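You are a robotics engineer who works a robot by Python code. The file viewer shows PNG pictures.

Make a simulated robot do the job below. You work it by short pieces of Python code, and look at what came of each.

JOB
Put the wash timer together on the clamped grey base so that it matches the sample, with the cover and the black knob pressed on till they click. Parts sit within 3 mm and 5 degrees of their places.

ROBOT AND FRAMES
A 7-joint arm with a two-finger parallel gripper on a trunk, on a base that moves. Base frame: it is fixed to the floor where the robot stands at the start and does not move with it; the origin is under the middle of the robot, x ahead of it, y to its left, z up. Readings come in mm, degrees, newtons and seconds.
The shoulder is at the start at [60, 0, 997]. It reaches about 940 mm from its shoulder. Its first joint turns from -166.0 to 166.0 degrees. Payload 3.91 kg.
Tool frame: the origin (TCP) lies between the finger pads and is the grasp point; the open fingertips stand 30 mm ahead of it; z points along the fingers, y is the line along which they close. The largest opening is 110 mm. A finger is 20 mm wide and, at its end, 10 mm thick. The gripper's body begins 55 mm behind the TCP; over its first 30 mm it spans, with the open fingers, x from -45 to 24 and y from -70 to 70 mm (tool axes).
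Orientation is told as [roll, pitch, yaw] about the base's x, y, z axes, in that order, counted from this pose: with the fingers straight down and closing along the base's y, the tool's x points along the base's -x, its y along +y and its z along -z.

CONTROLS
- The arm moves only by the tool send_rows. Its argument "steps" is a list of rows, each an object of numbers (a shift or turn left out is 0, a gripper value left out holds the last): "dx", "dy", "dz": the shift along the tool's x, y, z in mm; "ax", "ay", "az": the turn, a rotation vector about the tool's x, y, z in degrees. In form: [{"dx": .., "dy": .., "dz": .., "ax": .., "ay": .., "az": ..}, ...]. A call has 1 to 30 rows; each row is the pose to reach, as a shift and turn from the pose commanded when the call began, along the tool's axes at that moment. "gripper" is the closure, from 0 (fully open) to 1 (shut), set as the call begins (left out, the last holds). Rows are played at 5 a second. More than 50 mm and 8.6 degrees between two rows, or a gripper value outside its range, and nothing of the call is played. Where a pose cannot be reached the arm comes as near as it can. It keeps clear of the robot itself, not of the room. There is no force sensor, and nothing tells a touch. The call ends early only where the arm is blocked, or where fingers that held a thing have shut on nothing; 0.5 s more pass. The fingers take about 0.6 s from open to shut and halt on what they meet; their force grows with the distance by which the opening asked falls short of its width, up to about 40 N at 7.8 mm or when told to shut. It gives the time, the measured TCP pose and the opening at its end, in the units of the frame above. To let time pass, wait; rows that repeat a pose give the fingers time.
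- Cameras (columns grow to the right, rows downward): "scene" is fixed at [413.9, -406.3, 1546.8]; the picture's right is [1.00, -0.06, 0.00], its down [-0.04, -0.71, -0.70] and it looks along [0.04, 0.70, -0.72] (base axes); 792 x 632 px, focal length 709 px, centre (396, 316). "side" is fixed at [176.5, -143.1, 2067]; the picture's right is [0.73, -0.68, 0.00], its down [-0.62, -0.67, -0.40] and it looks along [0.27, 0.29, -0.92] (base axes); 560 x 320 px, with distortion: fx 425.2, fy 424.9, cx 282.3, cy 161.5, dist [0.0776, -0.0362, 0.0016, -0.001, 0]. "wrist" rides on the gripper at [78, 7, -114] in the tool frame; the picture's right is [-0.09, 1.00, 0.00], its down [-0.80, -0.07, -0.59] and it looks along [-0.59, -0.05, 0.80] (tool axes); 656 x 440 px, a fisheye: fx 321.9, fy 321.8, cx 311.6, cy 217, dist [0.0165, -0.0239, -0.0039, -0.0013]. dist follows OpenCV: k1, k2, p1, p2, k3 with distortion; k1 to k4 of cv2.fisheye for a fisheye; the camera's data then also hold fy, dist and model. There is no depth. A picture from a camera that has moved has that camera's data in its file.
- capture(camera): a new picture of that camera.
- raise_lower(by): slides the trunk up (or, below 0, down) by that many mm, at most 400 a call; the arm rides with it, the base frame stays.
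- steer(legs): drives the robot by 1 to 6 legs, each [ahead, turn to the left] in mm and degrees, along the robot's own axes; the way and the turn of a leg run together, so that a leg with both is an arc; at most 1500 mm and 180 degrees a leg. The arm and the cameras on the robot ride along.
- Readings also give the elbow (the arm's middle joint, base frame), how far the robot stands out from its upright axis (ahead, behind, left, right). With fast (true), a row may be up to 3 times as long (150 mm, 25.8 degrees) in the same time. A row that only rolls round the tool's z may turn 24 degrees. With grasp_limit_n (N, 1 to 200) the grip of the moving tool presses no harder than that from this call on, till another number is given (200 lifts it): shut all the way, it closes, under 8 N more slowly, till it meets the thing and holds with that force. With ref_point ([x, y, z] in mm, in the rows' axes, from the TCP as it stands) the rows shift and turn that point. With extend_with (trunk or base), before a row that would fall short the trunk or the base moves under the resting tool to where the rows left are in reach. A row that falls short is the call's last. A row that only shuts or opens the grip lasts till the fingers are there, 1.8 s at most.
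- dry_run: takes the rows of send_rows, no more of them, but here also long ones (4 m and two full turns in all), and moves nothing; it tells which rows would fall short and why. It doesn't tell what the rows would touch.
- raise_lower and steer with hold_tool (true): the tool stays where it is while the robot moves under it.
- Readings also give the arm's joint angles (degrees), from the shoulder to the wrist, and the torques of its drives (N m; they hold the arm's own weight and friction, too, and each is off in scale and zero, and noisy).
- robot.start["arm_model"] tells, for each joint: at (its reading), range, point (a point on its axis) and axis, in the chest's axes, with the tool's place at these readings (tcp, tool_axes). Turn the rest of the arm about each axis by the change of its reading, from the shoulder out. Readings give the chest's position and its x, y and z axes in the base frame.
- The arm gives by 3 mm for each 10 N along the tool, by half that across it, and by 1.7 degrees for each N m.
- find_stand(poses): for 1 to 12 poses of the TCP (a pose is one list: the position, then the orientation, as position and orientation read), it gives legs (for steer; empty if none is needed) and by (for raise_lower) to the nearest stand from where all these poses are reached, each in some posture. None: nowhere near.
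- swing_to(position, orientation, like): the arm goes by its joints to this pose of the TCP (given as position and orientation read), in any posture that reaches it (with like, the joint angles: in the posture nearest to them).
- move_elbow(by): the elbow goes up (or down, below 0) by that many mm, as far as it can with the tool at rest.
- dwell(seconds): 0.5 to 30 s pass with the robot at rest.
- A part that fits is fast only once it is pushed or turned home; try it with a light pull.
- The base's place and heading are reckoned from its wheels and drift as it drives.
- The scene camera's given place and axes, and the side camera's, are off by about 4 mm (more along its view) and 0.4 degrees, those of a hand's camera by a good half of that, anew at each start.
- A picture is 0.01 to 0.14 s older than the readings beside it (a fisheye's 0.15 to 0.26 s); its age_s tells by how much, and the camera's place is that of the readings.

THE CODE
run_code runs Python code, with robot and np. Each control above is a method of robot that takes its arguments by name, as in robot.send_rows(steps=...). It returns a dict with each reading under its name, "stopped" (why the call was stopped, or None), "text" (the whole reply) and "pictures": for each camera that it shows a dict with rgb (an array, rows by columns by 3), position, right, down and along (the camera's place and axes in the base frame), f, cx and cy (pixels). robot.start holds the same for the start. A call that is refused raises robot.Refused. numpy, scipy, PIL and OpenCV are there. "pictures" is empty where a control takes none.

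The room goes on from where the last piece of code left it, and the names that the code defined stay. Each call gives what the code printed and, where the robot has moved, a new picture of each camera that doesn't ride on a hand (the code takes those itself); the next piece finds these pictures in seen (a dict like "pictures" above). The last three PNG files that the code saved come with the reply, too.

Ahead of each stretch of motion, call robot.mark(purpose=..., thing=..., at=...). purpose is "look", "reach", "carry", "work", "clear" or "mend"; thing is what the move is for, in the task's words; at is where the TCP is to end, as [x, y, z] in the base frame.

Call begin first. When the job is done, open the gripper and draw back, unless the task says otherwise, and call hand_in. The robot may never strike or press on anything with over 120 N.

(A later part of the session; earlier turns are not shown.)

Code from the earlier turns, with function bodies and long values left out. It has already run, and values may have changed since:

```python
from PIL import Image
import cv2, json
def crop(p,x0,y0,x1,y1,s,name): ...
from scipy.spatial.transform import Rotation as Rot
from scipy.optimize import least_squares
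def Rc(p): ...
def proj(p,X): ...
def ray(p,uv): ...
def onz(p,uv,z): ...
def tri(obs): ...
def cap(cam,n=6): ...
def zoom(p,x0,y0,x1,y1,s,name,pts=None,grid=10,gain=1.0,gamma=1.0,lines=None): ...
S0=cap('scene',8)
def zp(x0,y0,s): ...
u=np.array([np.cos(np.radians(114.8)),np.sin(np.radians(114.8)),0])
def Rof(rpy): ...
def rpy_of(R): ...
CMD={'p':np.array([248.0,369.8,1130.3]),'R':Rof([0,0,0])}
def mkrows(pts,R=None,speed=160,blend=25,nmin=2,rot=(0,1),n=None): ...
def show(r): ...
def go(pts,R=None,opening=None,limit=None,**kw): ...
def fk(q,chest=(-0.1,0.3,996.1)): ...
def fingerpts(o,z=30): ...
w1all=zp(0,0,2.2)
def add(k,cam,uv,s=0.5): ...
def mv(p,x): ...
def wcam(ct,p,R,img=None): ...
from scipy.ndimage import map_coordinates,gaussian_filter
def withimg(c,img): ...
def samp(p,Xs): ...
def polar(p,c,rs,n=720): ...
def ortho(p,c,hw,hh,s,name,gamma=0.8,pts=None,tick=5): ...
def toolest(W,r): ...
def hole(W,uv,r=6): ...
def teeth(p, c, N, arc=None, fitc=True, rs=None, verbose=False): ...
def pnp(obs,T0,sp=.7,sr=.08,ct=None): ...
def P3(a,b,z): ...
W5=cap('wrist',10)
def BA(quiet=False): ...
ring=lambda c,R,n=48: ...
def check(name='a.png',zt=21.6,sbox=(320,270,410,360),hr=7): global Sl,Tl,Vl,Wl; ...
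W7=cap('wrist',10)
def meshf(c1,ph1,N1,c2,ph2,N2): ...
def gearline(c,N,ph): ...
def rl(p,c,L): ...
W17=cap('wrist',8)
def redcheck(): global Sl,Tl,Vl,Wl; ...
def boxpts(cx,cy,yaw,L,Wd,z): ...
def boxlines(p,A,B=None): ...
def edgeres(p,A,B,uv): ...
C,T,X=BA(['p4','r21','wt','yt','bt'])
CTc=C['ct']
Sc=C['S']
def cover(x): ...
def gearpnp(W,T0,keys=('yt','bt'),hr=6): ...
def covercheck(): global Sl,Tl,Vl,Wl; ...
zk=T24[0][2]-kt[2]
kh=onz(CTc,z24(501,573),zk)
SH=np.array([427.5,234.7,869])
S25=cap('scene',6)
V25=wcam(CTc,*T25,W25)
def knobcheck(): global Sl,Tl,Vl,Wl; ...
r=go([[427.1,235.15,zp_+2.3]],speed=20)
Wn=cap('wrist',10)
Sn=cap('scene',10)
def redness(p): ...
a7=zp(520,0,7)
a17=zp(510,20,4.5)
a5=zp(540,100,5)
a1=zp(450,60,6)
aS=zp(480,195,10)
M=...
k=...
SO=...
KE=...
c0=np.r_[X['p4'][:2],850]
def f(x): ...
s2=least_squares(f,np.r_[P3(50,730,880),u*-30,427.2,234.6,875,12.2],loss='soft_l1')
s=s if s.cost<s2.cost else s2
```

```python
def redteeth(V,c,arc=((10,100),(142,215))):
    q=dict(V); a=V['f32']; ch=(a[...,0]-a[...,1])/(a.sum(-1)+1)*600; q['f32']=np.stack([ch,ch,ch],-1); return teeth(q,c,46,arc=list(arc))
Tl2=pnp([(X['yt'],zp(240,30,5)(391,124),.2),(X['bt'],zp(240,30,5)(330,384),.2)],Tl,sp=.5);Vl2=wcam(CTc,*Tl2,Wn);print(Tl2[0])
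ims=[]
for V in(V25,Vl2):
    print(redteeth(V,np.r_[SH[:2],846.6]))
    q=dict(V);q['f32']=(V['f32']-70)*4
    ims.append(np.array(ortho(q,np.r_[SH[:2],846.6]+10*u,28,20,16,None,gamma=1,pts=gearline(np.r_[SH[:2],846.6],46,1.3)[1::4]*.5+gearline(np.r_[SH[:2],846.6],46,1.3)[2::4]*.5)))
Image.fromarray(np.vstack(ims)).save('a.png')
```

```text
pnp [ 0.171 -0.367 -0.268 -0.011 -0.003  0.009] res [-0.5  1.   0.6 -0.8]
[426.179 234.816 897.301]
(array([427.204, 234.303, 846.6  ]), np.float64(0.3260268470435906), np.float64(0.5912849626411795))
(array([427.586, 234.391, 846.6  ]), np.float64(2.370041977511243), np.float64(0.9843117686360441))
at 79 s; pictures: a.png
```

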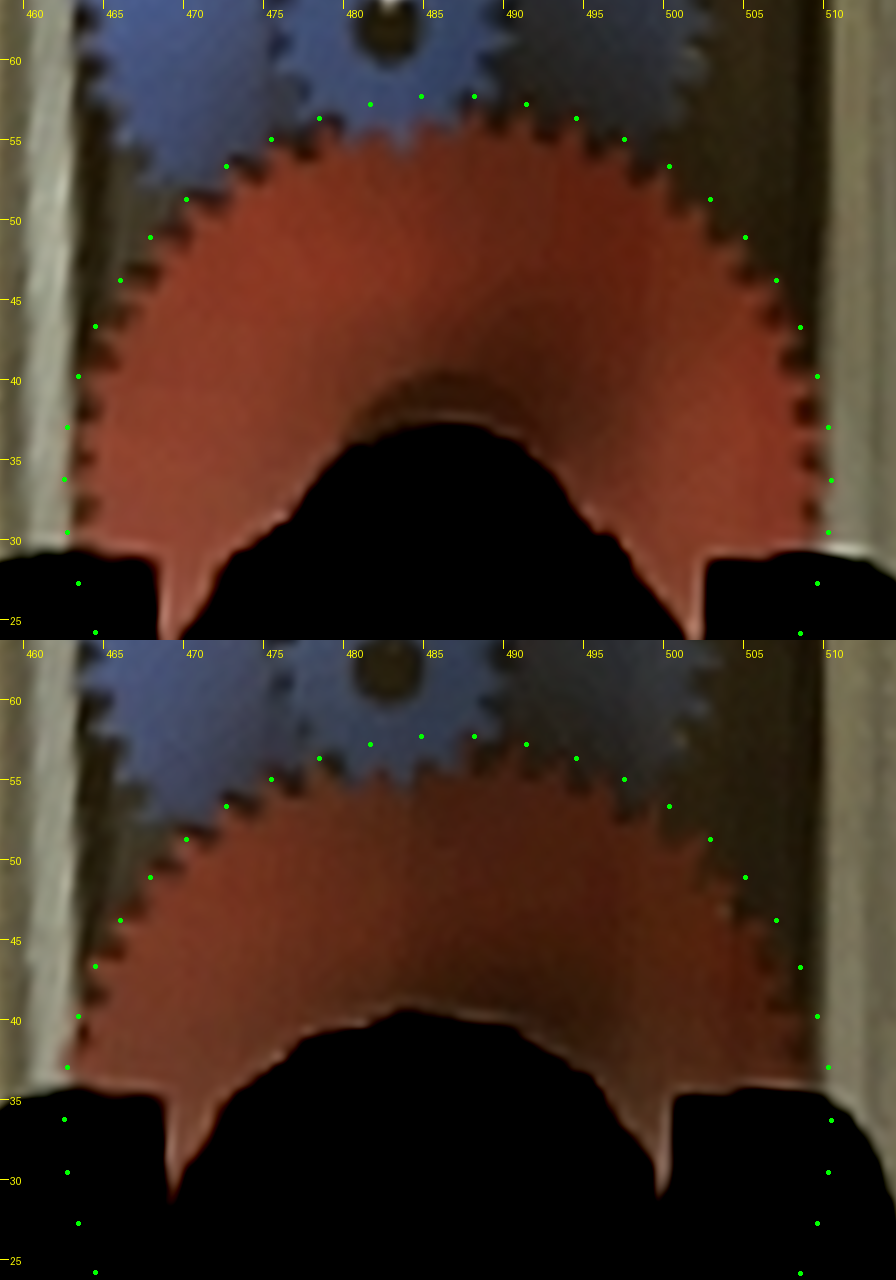

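```python
HIST=[]
def knobcheck(tag=''):
    global Wl,Tl,Vl,Sl
    Wl=cap('wrist',14);Tl=toolest(Wl,r);Sl=cap('scene',8);V=wcam(CTc,*Tl,Wl)
    ty=teeth(V,X['yt']-[0,0,10.2],36,arc=[(-40,125)]); hb=hole(Wl,proj(V,X['bt'])[0],7)
    Tl=pnp([(X['yt']-[0,0,10.2],proj(V,ty[0])[0],.12),(X['bt'],hb,.15)],Tl,sp=.5)
    Vl=wcam(CTc,*Tl,Wl); g=Tl[0]+Tl[1]@kh; print(tag,'T',Tl[0],'knob top',g,'yellow px',proj(V,ty[0])[0],'blue',hb)
    HIST.append((tag,Vl,Sl,Tl,r))
    zoom(Vl,240,30,390,230,5,'a.png',gamma=0.7,lines=rl(CTc,kh,[(12.5,zk),(13.6,zk+15.5)]))
    zoom(Sl,345,285,415,355,14,'c.png',gamma=0.7)
robot.mark(purpose='mend',thing='black knob',at=[427.3,235.1,894])
r=go([[427.3,235.1,904],[427.6,235.0,912]],speed=30,blend=3)
knobcheck('clear')
e=np.r_[(SH-Tl[0]-Tl[1]@kh)[:2],0]; print('e',e)
q=CMD['p']+np.clip(e*0.5,-.6,.6)
r=go([np.r_[q[:2],906],np.r_[q[:2],892.5]],speed=18,blend=2)
knobcheck('touch')
```

```text
t 80.4 cmd [427.6 235.  912. ] [  0.1   0.1 -65.2] 
 read [426.0, 235.7, 912.1] [0.1, 0.1, -65.1] open 26.8 stopped None 
 q [-40.7, 20.0, -9.5, 115.8, 4.8, 44.4, 93.4] tq [0.53, -15.24, -1.16, -6.07, 0.02, 0.18, 0.14] chest [1.2, 1.7, 995.6]
 cam [427.534 235.012 911.587] [ -0.009   0.157 -65.165] 
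 fk  [428.481 237.542 911.995] [  0.136   0.145 -65.067]
pnp [-0.395 -0.672 -0.697 -0.035  0.008  0.015] res [-0.4  1.3  0.3 -1.8]
clear T [426.943 235.412 911.197] knob top [427.248 234.966 893.368] yellow px [315.034  49.383] blue [304.128  99.711]
e [ 0.252 -0.266  0.   ]
t 82.1 cmd [427.726 234.867 892.5  ] [  0.1   0.1 -65.2] 
 read [428.6, 235.5, 893.9] [0.0, 0.1, -65.1] open 26.8 stopped None 
 q [-40.3, 21.9, -9.3, 116.6, 5.3, 41.8, 92.8] tq [0.12, -14.59, -0.67, -5.11, 0.04, -0.12, 0.1] chest [1.0, 1.6, 995.7]
 cam [427.622 234.656 894.873] [ -0.094   0.175 -65.199] 
 fk  [429.333 236.242 893.969] [  0.071   0.091 -65.097]
pnp [-0.742 -0.63  -0.448 -0.021 -0.013 -0.023] res [ 0.5  1.  -1.1 -1.3]
touch T [427.776 234.836 893.8  ] knob top [428.065 234.38  875.971] yellow px [314.156  51.669] blue [302.476 107.314]
at 82 s; pictures: scene, side, a.png, c.png
```

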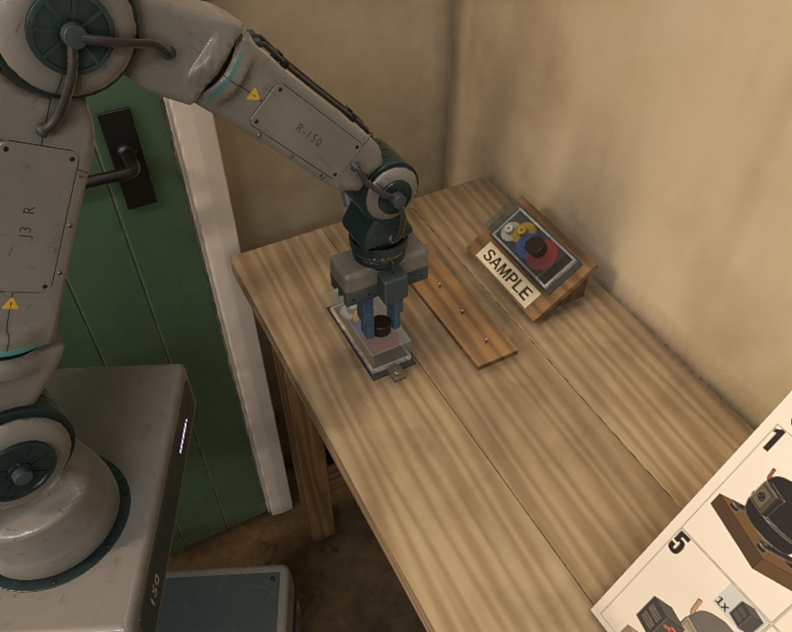

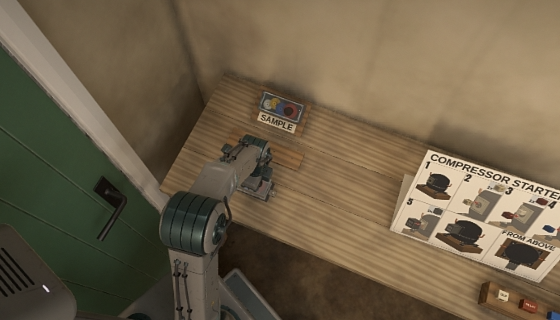

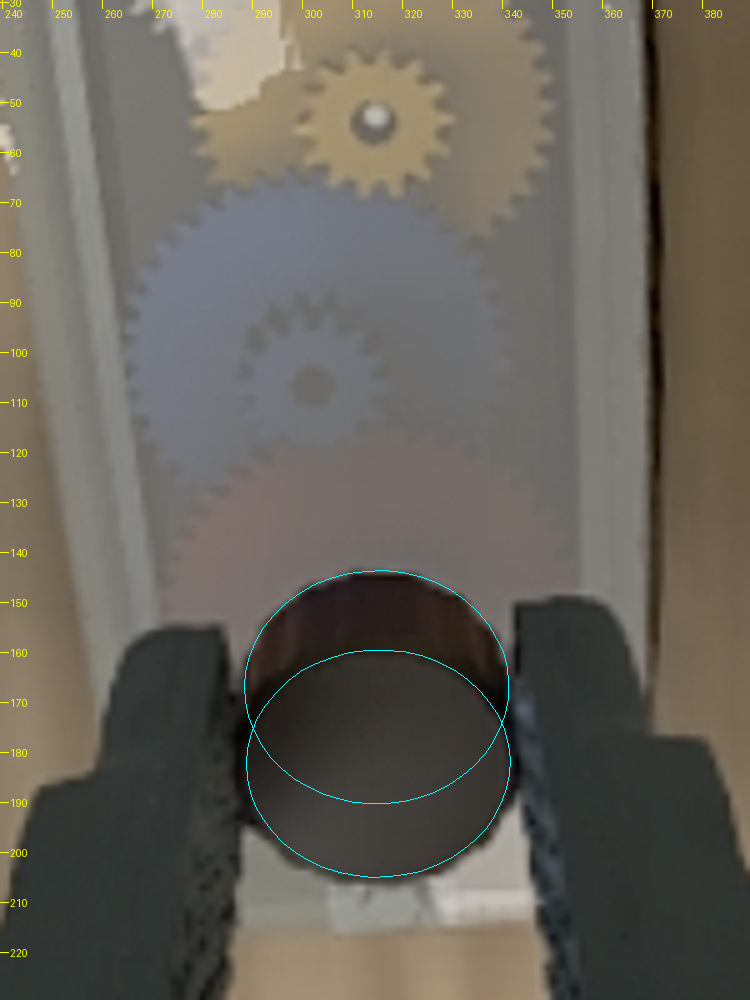

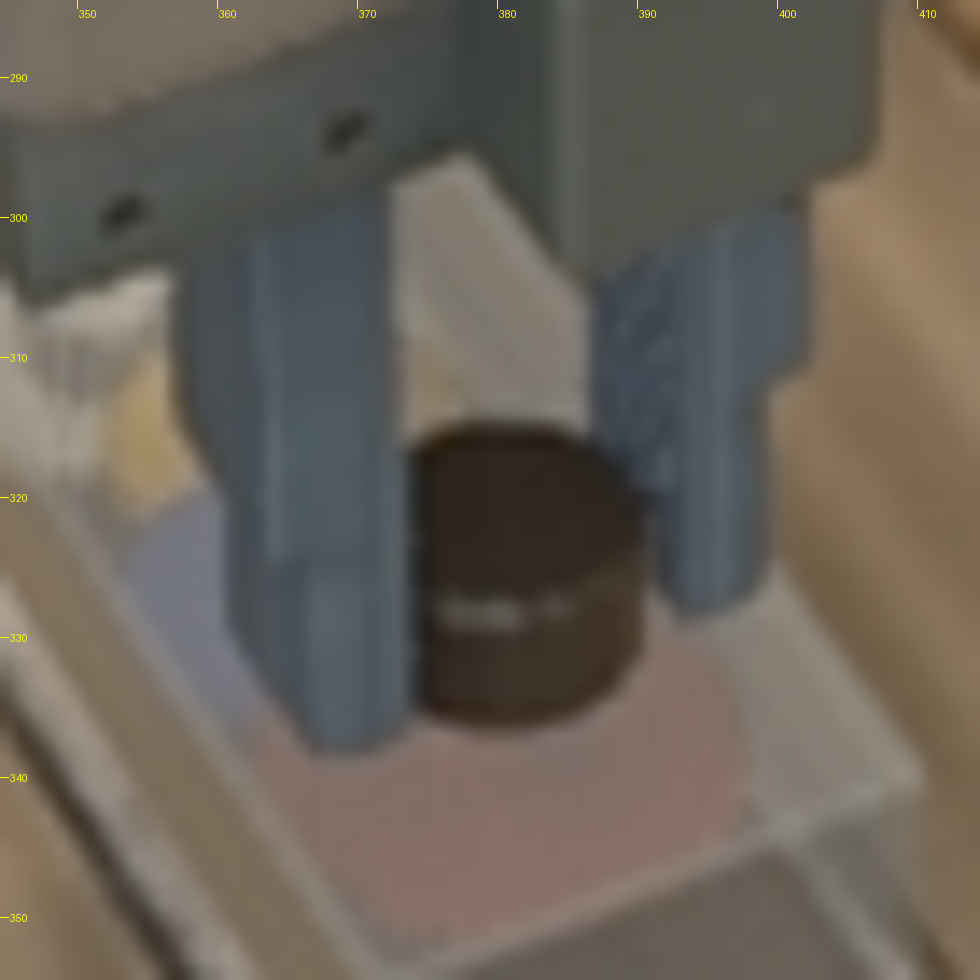

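```python
robot.mark(purpose='work',thing='black knob',at=[427.4,235.0,893])
r=go([[427.5,235.0,877]],speed=12)
knobcheck('press')
print(r['chest axes'])
```

```text
t 84.1 cmd [427.5 235.  877. ] [  0.1   0.1 -65.2] 
 read [427.3, 236.7, 891.0] [0.3, 0.1, -65.1] open 26.8 stopped None 
 q [-40.4, 22.5, -9.2, 116.7, 5.4, 41.0, 92.8] tq [0.75, -2.14, 0.25, -0.02, 0.23, -0.8, 0.06] chest [-1.4, -0.8, 997.2]
 cam [425.93  234.706 890.925] [  0.29    0.104 -65.079] 
 fk  [427.044 235.539 890.445] [  0.179   0.061 -64.986]
pnp [ 0.13  -0.117 -0.523 -0.012 -0.032 -0.051] res [ 1.   1.  -1.6 -1.4]
press T [426.888 235.531 890.267] knob top [427.262 235.103 872.439] yellow px [314.886  54.308] blue [303.269 111.266]
[[1.0, 0.0, 0.0018], [0.0, 1.0, 0.001], [-0.0018, -0.001, 1.0]]
at 84 s; pictures: scene, side, a.png, c.png
```

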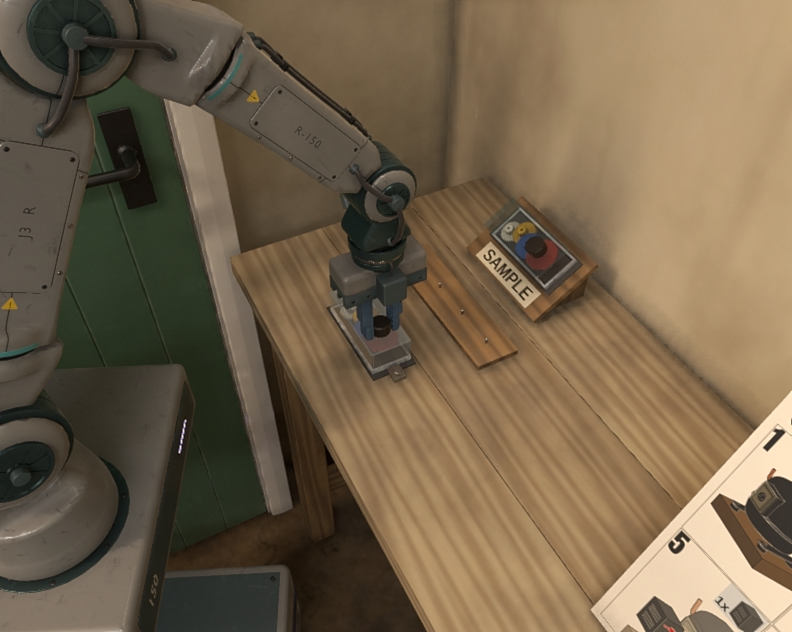

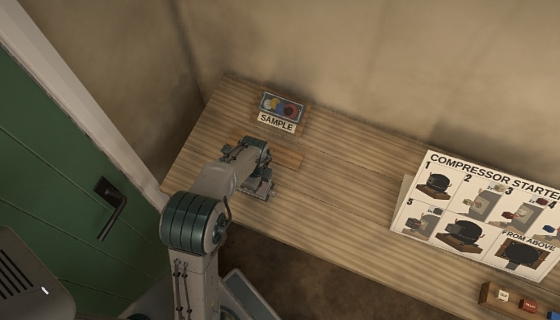

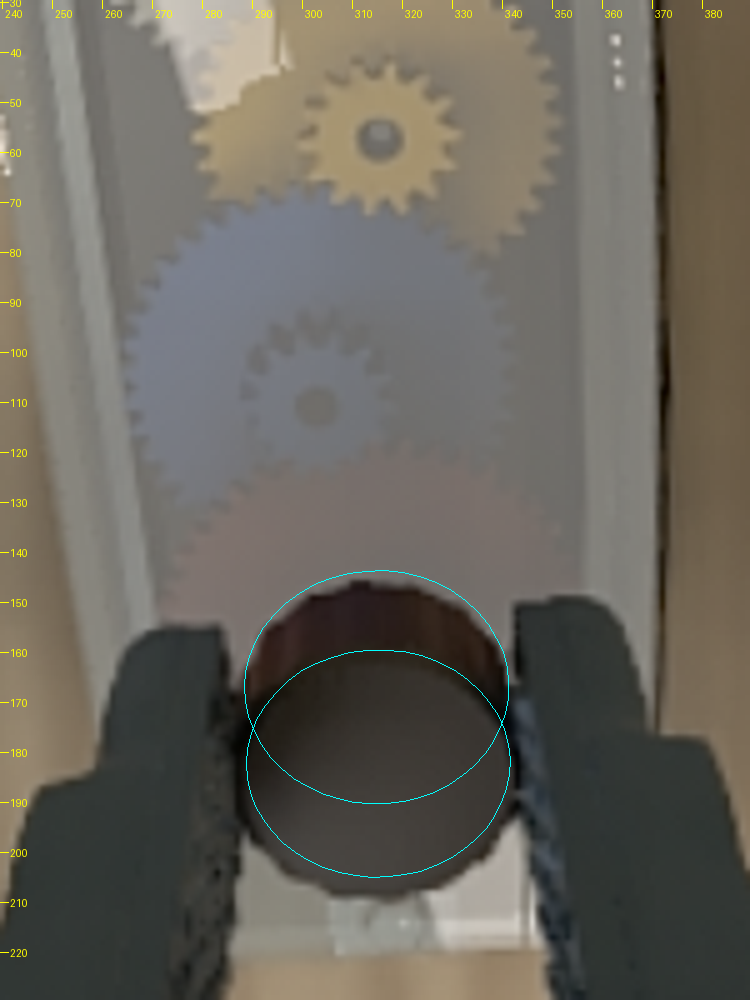

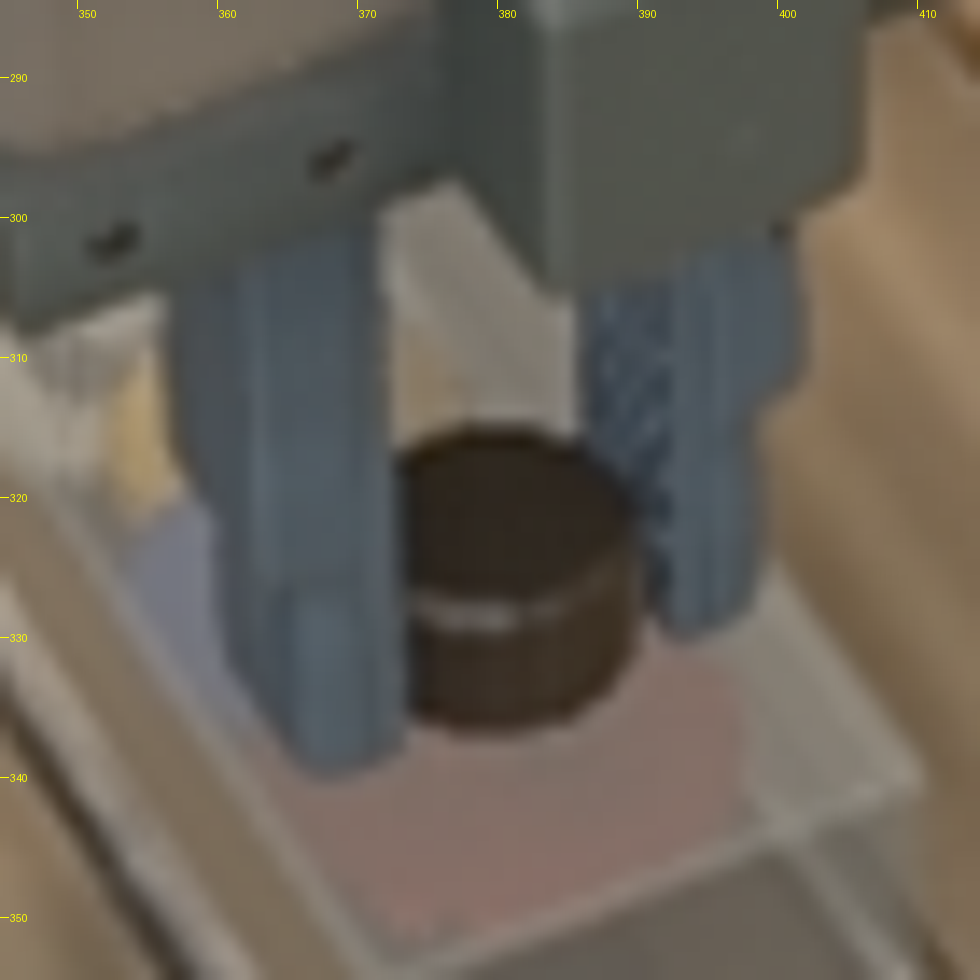

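```python
r=go([[427.4,235.1,888.3]],speed=12)
knobcheck('ease');print(r['chest axes'])
r=go([[427.4,235.1,890.9]],speed=5)
knobcheck('pull');print(r['chest axes'])
def strip(idx,name,box=(265,95,365,215),s=4):
    ims=[]
    for i in idx:
        a=HIST[i][1]['f32']; a=a/np.median(a[70:100,275:335])*110
        im=Image.fromarray(np.clip((a-70)*4,0,255).astype(np.uint8)).crop(box); ims.append(np.array(im.resize((im.width*s,im.height*s),Image.BICUBIC)))
    Image.fromarray(np.hstack(ims)).save(name)
strip(range(1,len(HIST)),'b.png')
```

```text
t 85.7 cmd [427.4 235.1 888.3] [  0.1   0.1 -65.2] 
 read [427.4, 236.6, 891.1] [0.2, 0.2, -65.2] open 26.8 stopped None 
 q [-40.2, 22.2, -9.1, 116.9, 5.6, 41.1, 92.7] tq [0.57, -14.6, -1.21, -4.36, -0.17, 0.15, 0.08] chest [-0.2, -0.3, 996.9]
 cam [426.843 235.749 890.355] [  0.131   0.316 -65.095] 
 fk  [427.244 235.149 891.473] [  0.154   0.28  -65.156]
pnp [-0.232 -0.388 -0.408 -0.017 -0.013 -0.02 ] res [ 0.4  0.8 -0.6 -0.9]
ease T [426.93  235.445 890.568] knob top [427.248 235.052 872.738] yellow px [315.05   54.343] blue [303.224 110.998]
[[1.0, 0.0001, 0.0003], [-0.0001, 1.0, -0.0001], [-0.0003, 0.0001, 1.0]]
t 86.8 cmd [427.4 235.1 890.9] [  0.1   0.1 -65.2] 
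 read [427.9, 235.5, 892.7] [0.0, 0.1, -65.1] open 26.8 stopped None 
 q [-40.3, 22.1, -9.2, 116.8, 5.4, 41.4, 92.8] tq [0.06, -15.98, -1.25, -5.75, -0.12, 0.16, 0.14] chest [-0.0, -0.2, 997.0]
 cam [426.578 235.417 892.316] [  0.042   0.131 -65.141] 
 fk  [427.509 234.876 892.814] [  0.066   0.136 -65.091]
pnp [-0.459 -0.118 -1.797 -0.021 -0.001  0.001] res [-0.1  0.9 -0.  -1.4]
pull T [426.87  235.147 890.813] knob top [427.168 234.697 872.984] yellow px [315.772  53.548] blue [303.699 110.245]
[[1.0, 0.0, 0.0], [0.0, 1.0, -0.0002], [0.0, 0.0002, 1.0]]
at 87 s; pictures: scene, side, a.png, c.png, b.png
```

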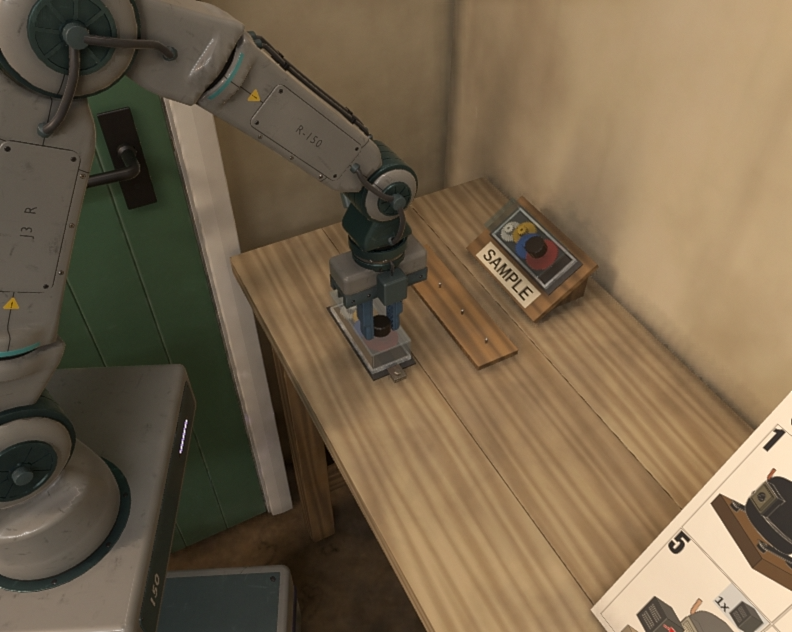

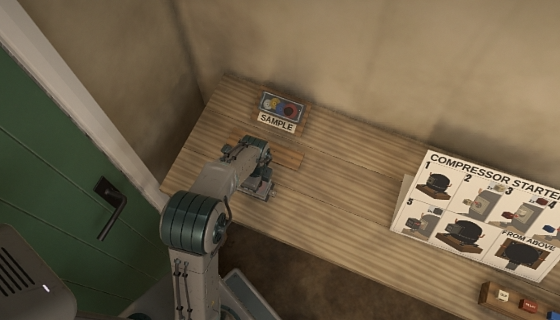

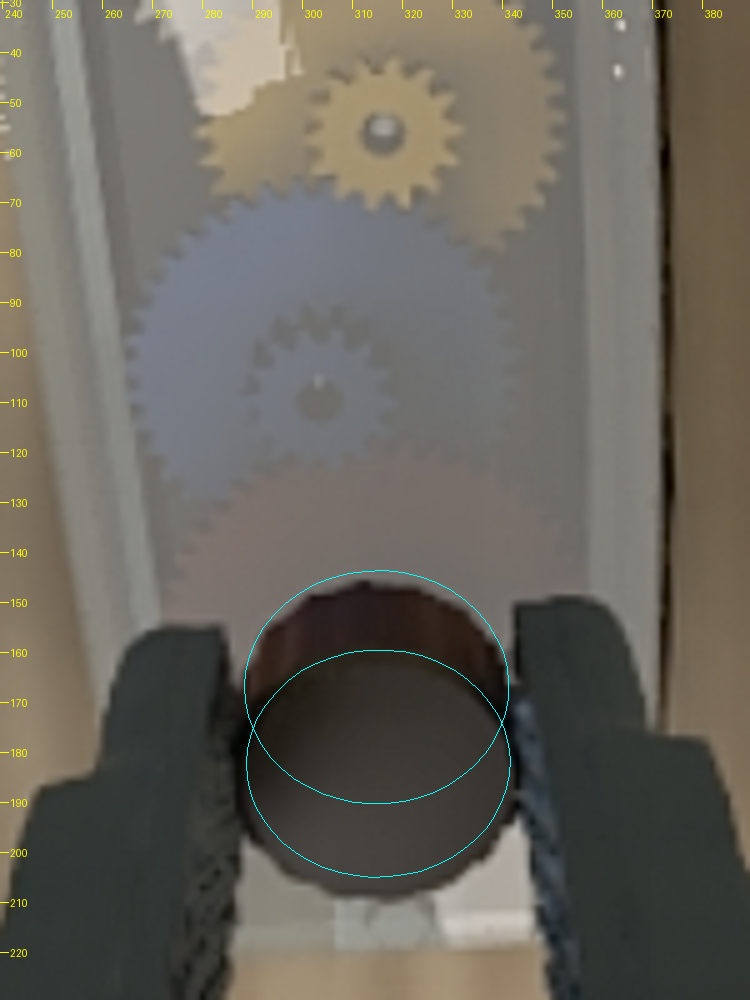

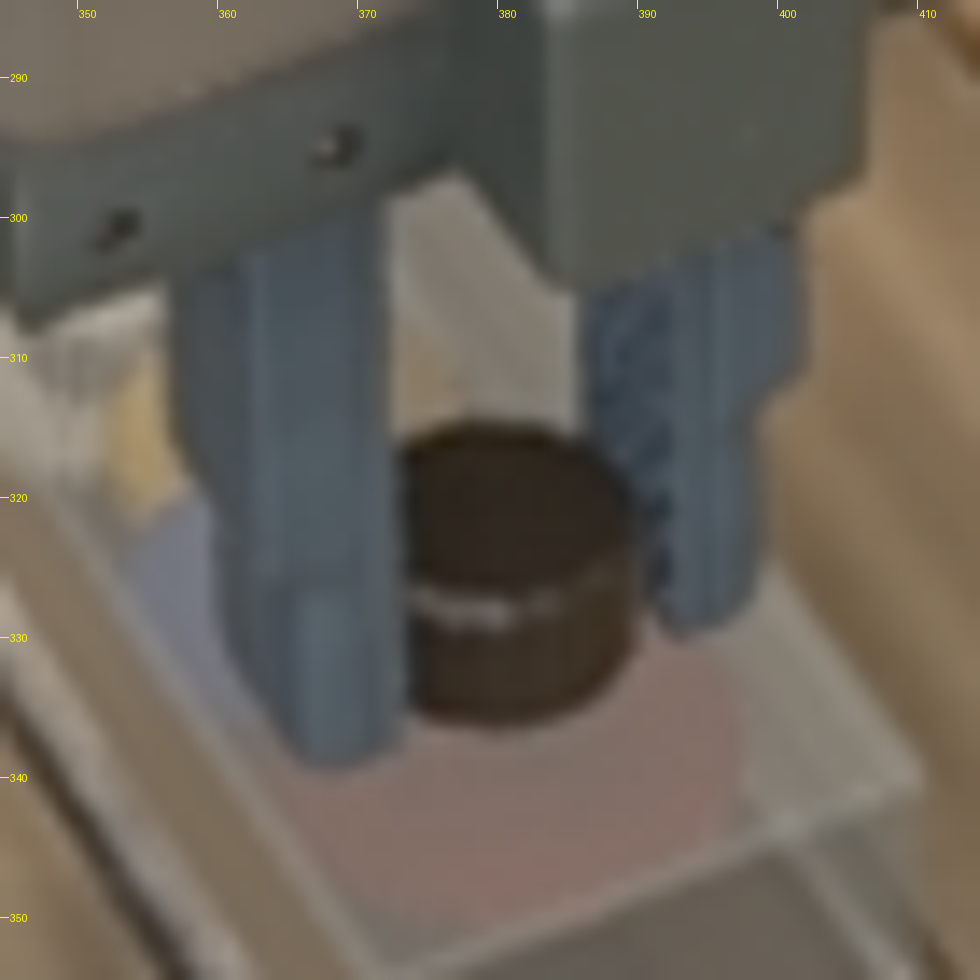

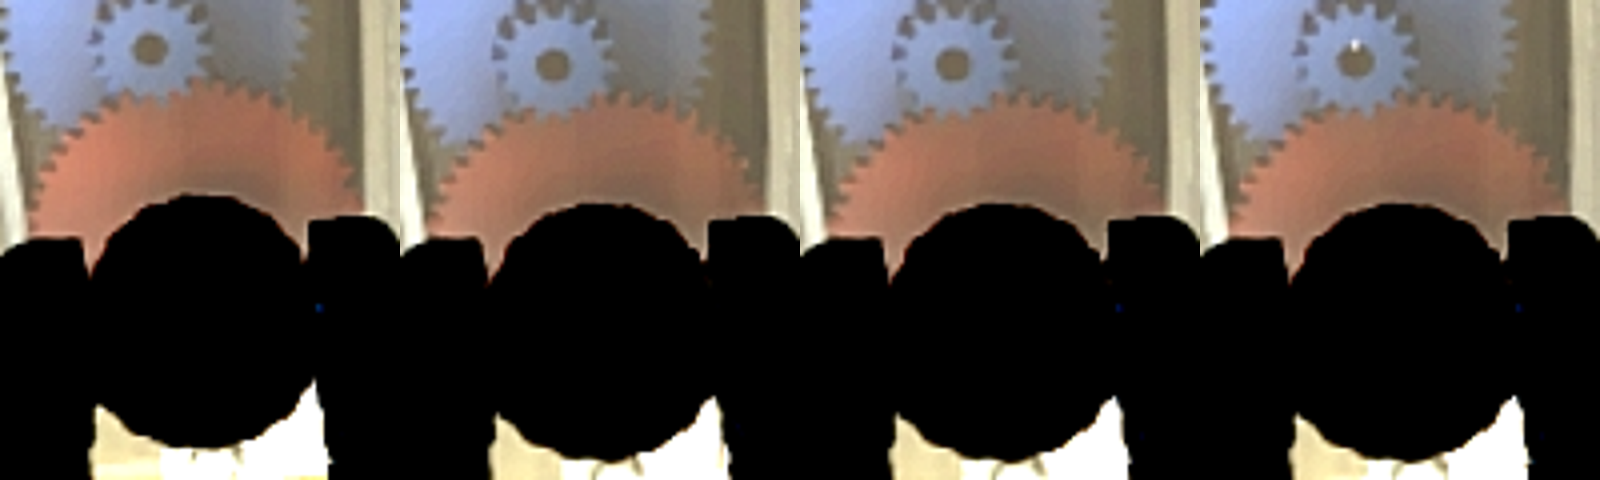

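```python
def dimg(i,j,box=(260,90,370,220),s=6,cam=1,ref=(70,100,275,335),g=12):
    A=HIST[i][cam]['f32'];Bm=HIST[j][cam]['f32']; y0,y1,x0,x1=ref
    Bm=Bm*A[y0:y1,x0:x1].mean((0,1))/Bm[y0:y1,x0:x1].mean((0,1))
    im=Image.fromarray(np.clip(128+g*(Bm-A),0,255).astype(np.uint8)).crop(box); return np.array(im.resize((im.width*s,im.height*s),Image.BICUBIC))
Image.fromarray(np.hstack([dimg(2,3),dimg(3,4)])).save('a.png')
Image.fromarray(np.hstack([dimg(i,j,(350,310,410,365),10,2,(380,420,300,500),8) for i,j in((0,3),(2,3),(3,4))])).save('b.png')
def shift(A,Bm,mask):
    yy,xx=np.nonzero(mask); hp=lambda a:a-gaussian_filter(a,(3,3,0)); A=hp(A);Bm=hp(Bm)
    f=lambda x:np.concatenate([x[2]*map_coordinates(Bm[...,c],[yy+x[1],xx+x[0]],order=3)-A[yy,xx,c] for c in range(3)])
    return least_squares(f,[0,0,1],diff_step=None,x_scale=1).x[:2]
def arcmask(V,c,R,arcs,w=3):
    m=np.zeros(V['f32'].shape[:2],np.uint8)
    for a,b in arcs:
        t=np.radians(np.arange(a,b,1.)); 
        for q in proj(V,np.array(c)+R*np.c_[np.cos(t),np.sin(t),0*t]): cv2.circle(m,(int(q[0]+.5),int(q[1]+.5)),w,1,-1)
    return m
def cmp(i,j):
    V=HIST[i][1];A=V['f32'];Bm=HIST[j][1]['f32']
    print(HIST[i][0],'->',HIST[j][0],'red R',shift(A,Bm,arcmask(V,np.r_[SH[:2],846.6],23,[(45,100)],2)),'red L',shift(A,Bm,arcmask(V,np.r_[SH[:2],846.6],23,[(140,185)],2)),'blue',shift(A,Bm,arcmask(V,X['bt'],7,[(0,220)],2)),'yellow',shift(A,Bm,arcmask(V,X['yt'],7,[(0,360)],2)),'knob',shift(A,Bm,arcmask(V,np.r_[SH[:2],876],13,[(250,340)],2)))
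cmp(2,3);cmp(3,4)
```

```text
press -> ease red R [0.131 0.084] red L [ 0.132 -0.053] blue [-0.077 -0.261] yellow [-0.019 -0.223] knob [ 0.169 -0.009]
ease -> pull red R [ 0.242 -0.157] red L [0.159 0.011] blue [ 0.568 -0.881] yellow [ 0.589 -0.791] knob [ 0.206 -0.05 ]
at 87 s; pictures: a.png, b.png
```

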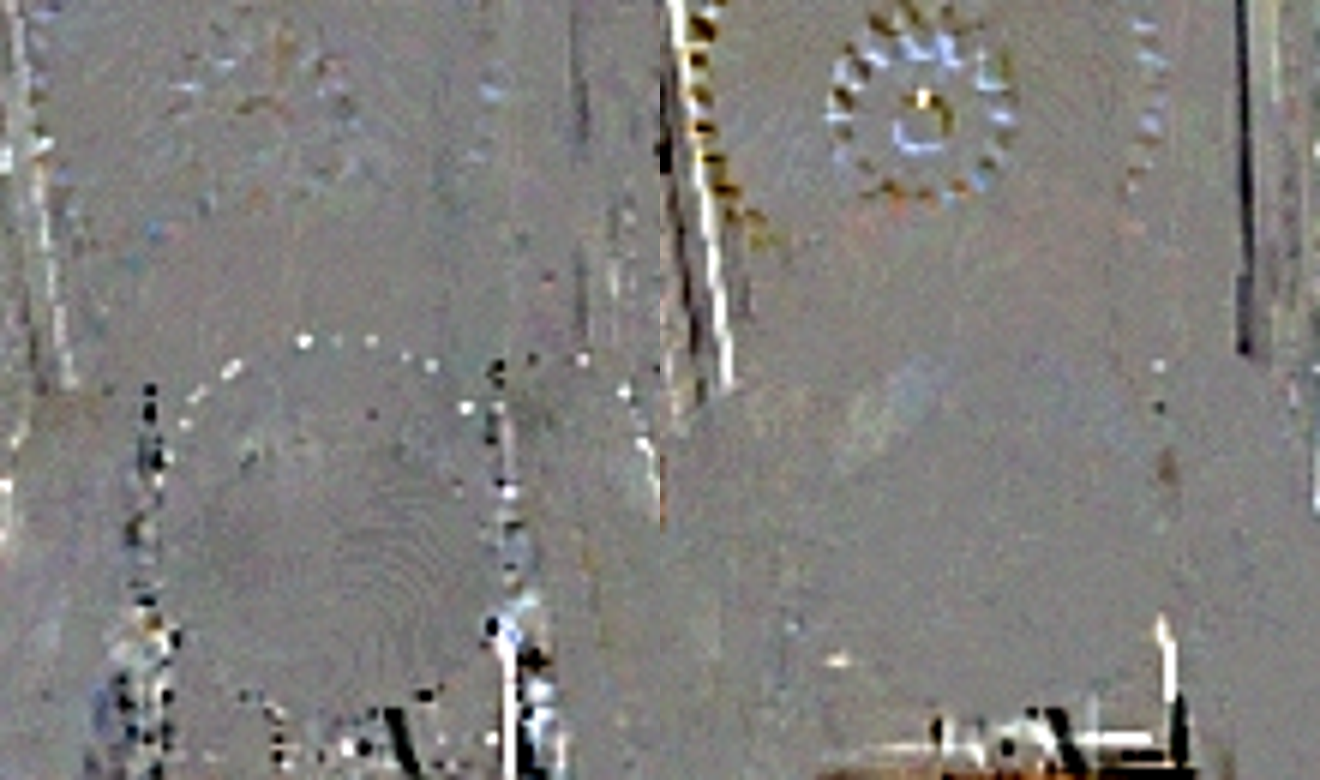

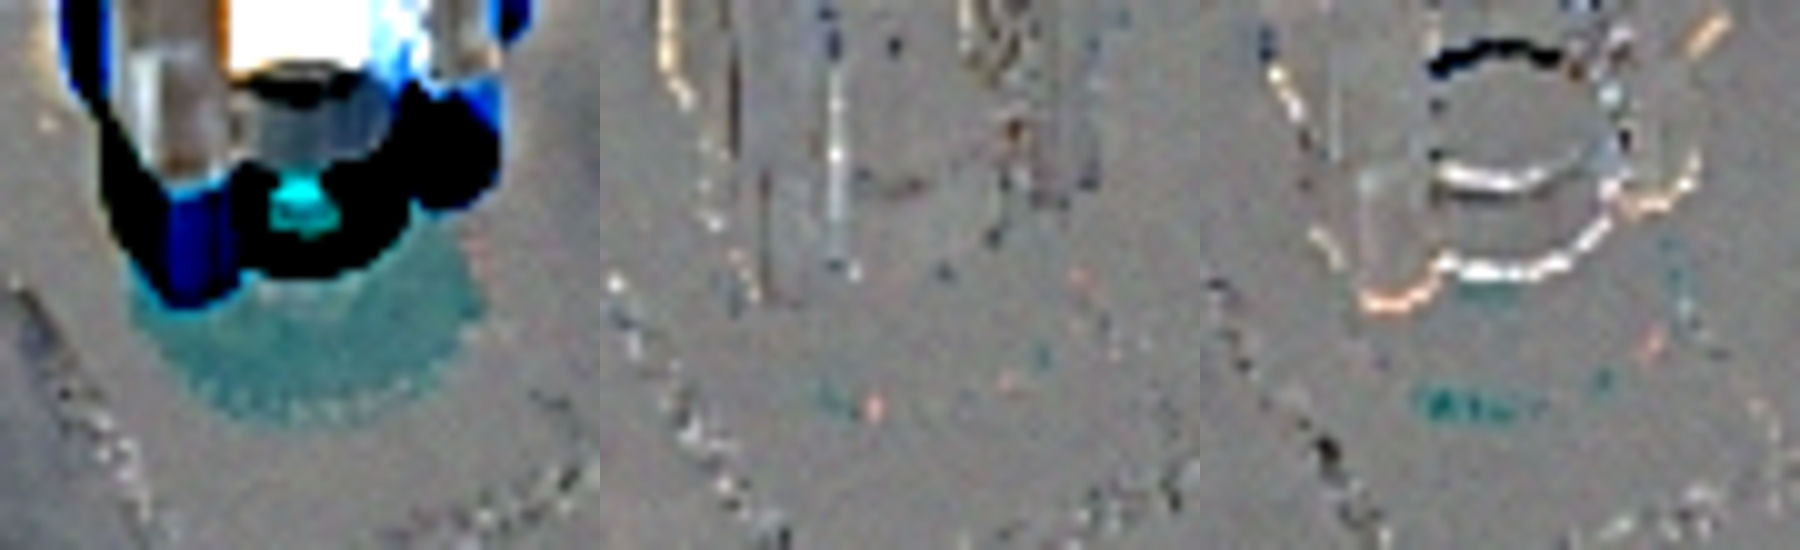

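```python
r=go([[427.4,235.1,891.9]],n=3)
knobcheck('pull2');print(r['chest axes'])
cmp(4,5);cmp(3,5)
Image.fromarray(np.hstack([dimg(4,5),dimg(3,5)])).save('a.png')
Image.fromarray(np.hstack([dimg(i,j,(350,310,410,365),10,2,(380,420,300,500),8) for i,j in((4,5),(3,5))])).save('b.png')
```

```text
t 87.6 cmd [427.4 235.1 891.9] [  0.1   0.1 -65.2] 
 read [427.9, 235.6, 892.7] [0.0, 0.1, -65.1] open 26.8 stopped None 
 q [-40.3, 22.0, -9.2, 116.8, 5.4, 41.4, 92.8] tq [1.45, -16.93, -1.48, -5.69, -0.1, 0.19, 0.1] chest [0.1, -0.1, 997.0]
 cam [426.6   235.464 892.392] [  0.053   0.148 -65.13 ] 
 fk  [427.747 235.093 893.569] [  0.163   0.163 -65.091]
pnp [-0.546 -0.039 -1.11  -0.018  0.002  0.004] res [-0.1  0.7  0.  -1.1]
pull2 T [426.87  235.346 891.777] knob top [427.175 234.906 873.948] yellow px [315.566  53.714] blue [303.557 110.006]
[[1.0, -0.0001, -0.0002], [0.0001, 1.0, -0.0004], [0.0002, 0.0004, 1.0]]
pull -> pull2 red R [-0.057  0.023] red L [ 0.004 -0.067] blue [-0.154 -0.194] yellow [-0.207  0.039] knob [ 0.002 -0.019]
ease -> pull2 red R [ 0.211 -0.121] red L [ 0.168 -0.044] blue [ 0.42  -1.069] yellow [ 0.356 -0.758] knob [ 0.198 -0.071]
at 88 s; pictures: scene, side, c.png, a.png, b.png
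```

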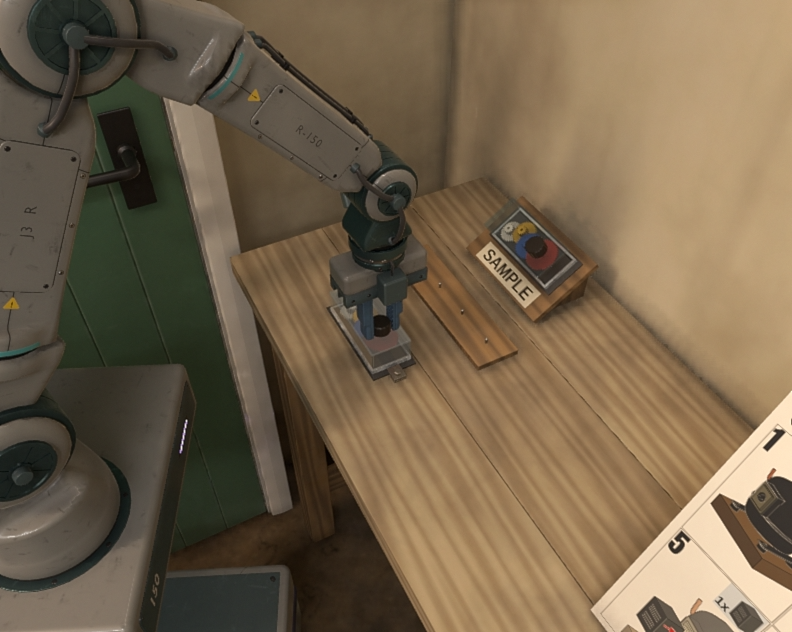

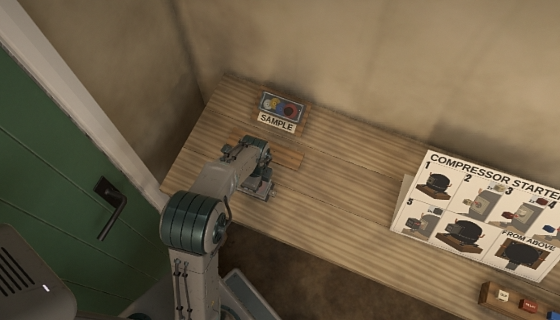

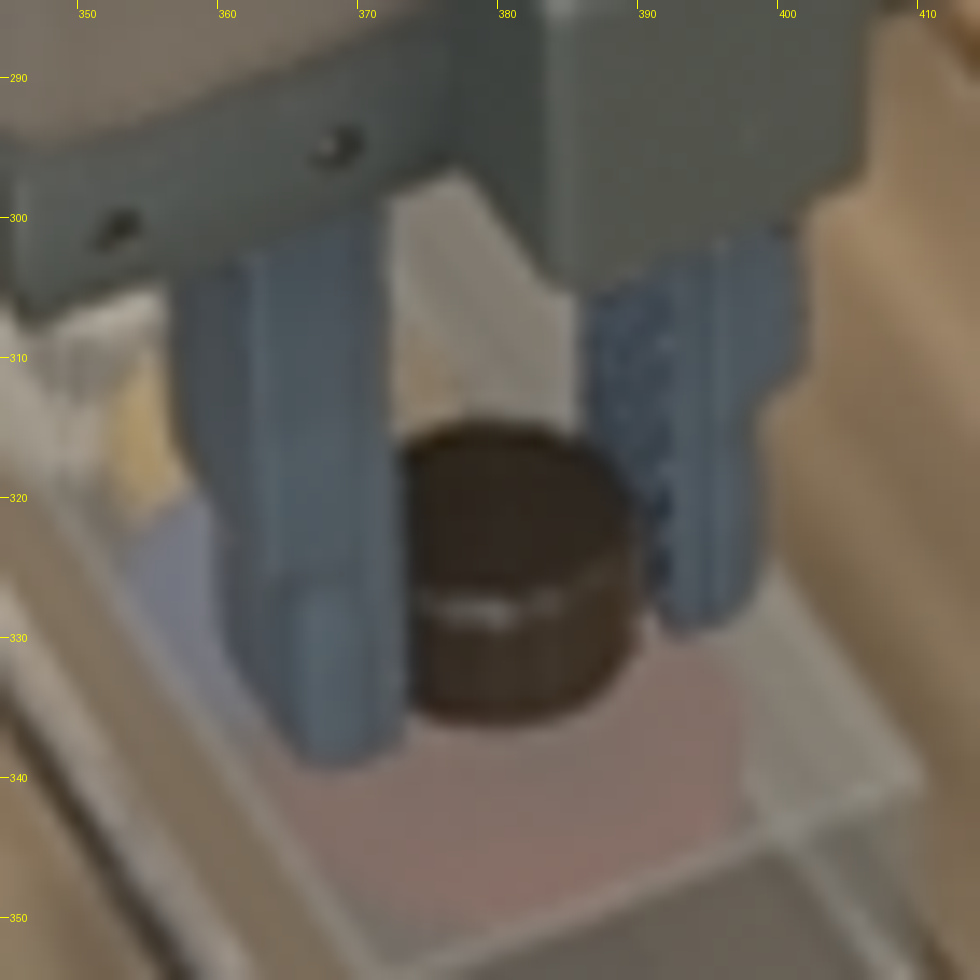

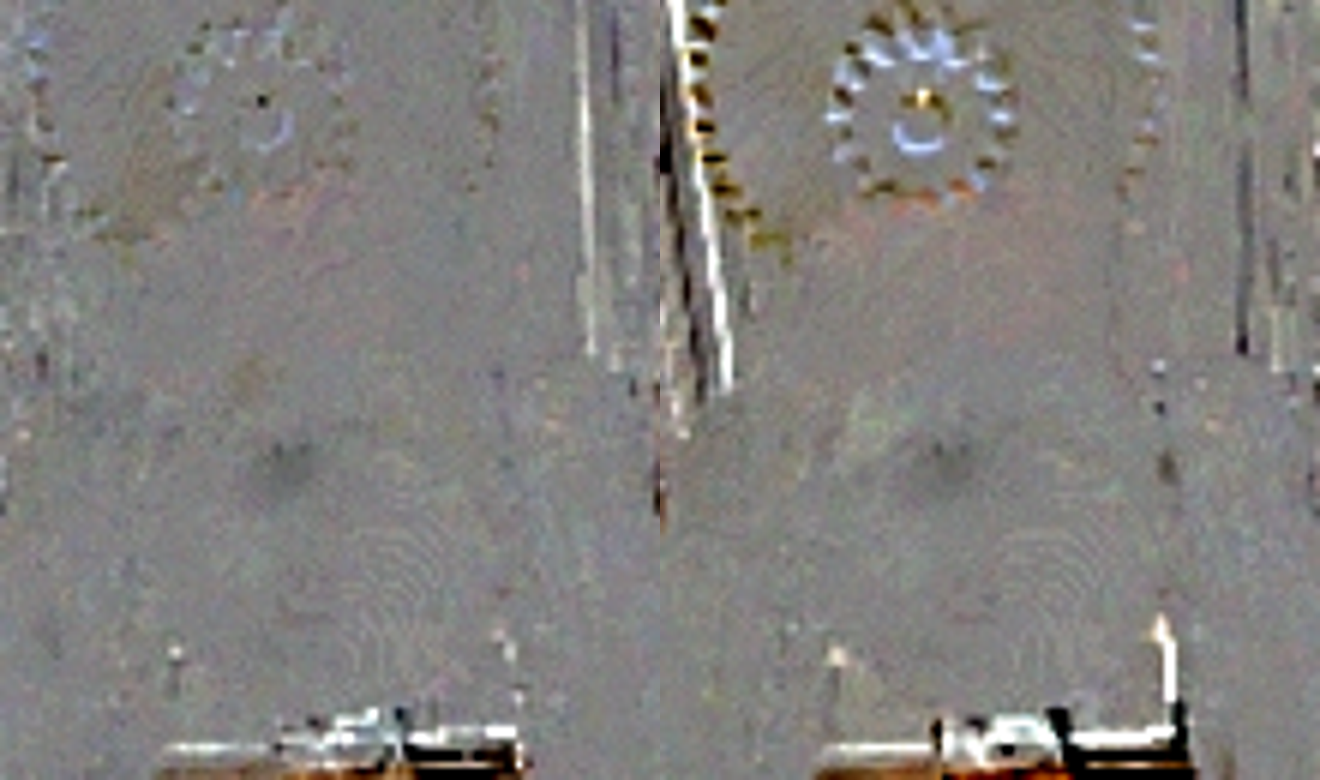

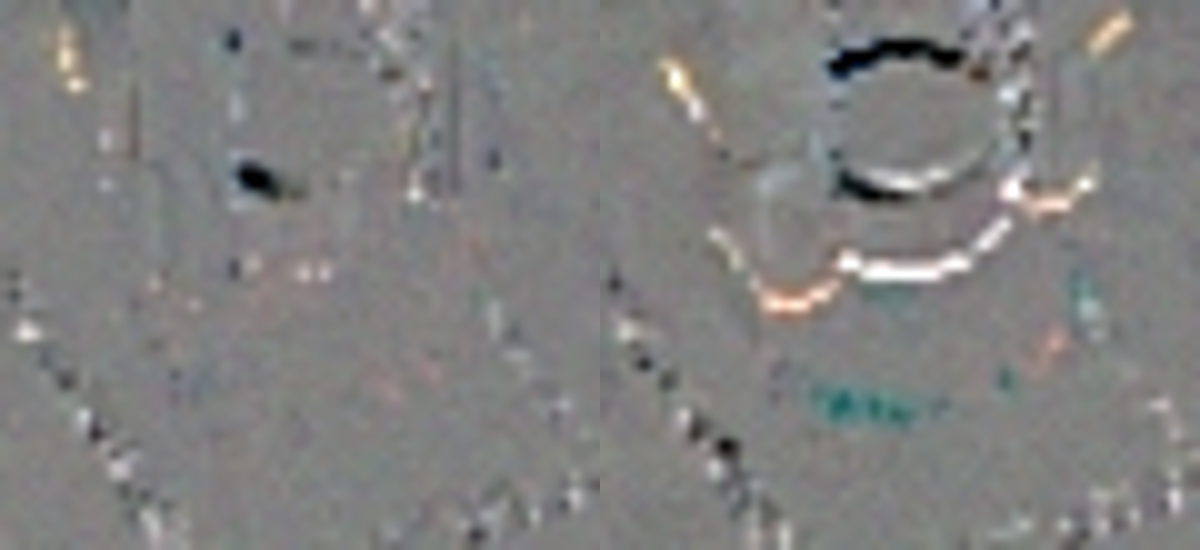

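```python
r=go([[427.3,235.15,889.3]],n=2)
robot.mark(purpose='clear',thing='black knob',at=[420,250,985])
r=go([CMD['p']+[0,0,0.8]],opening=48,n=1)
r=go([[427.3,235.15,935],[420,250,985]],opening=110,speed=110,blend=20)
Wf=cap('wrist',10);Tf=toolest(Wf,r);Sf=cap('scene',10);Df=cap('side',4)
zoom(Wf,200,0,560,230,4,'a.png',gamma=0.75,grid=50)
zoom(Sf,315,265,430,390,9,'b.png',gamma=0.8,pts=proj(Sc,np.r_[[X['wt'],X['yt'],X['bt']],ring(np.r_[X['p4'][:2],876],13.4,16),ring(np.r_[X['p4'][:2],846.6],24,24)]))
k=S0['f32'][560:620,420:470].mean((0,1))/Sf['f32'][560:620,420:470].mean((0,1))
zoom({'f32':128+2*(Sf['f32']*k-S0['f32'])},0,0,792,632,1.3,'c.png',grid=0)
```

```text
t 88.2 cmd [427.3  235.15 889.3 ] [  0.1   0.1 -65.2] 
 read [427.3, 235.7, 891.2] [0.1, 0.1, -65.1] open 26.8 stopped None 
 q [-40.4, 22.2, -9.2, 116.9, 5.4, 41.2, 92.9] tq [0.69, -14.75, -0.46, -4.89, 0.16, 0.02, 0.1] chest [-0.0, -0.3, 997.2]
t 88.8 cmd [427.3  235.15 890.1 ] [  0.1   0.1 -65.2] 
 read [427.5, 235.8, 891.0] [0.0, 0.1, -65.1] open 47.7 stopped None 
 q [-40.4, 22.2, -9.2, 116.8, 5.4, 41.3, 92.9] tq [0.15, -15.72, -0.8, -5.42, 0.08, 0.2, 0.08] chest [-0.0, -0.3, 997.1]
t 90.5 cmd [420. 250. 985.] [  0.1   0.1 -65.2] 
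 read [420.0, 250.5, 984.0] [0.0, 0.0, -65.1] open 110.0 stopped None 
 q [-43.0, 14.1, -9.5, 110.4, 2.9, 55.6, 97.3] tq [0.87, -13.84, -0.85, -6.62, 0.11, 0.16, 0.04] chest [0.1, -0.2, 997.1]
 cam [419.408 249.924 983.878] [ -0.121   0.1   -65.143] 
 fk  [420.299 250.369 985.688] [  0.103   0.113 -65.159]
at 90 s; pictures: scene, side, a.png, b.png, c.png
```

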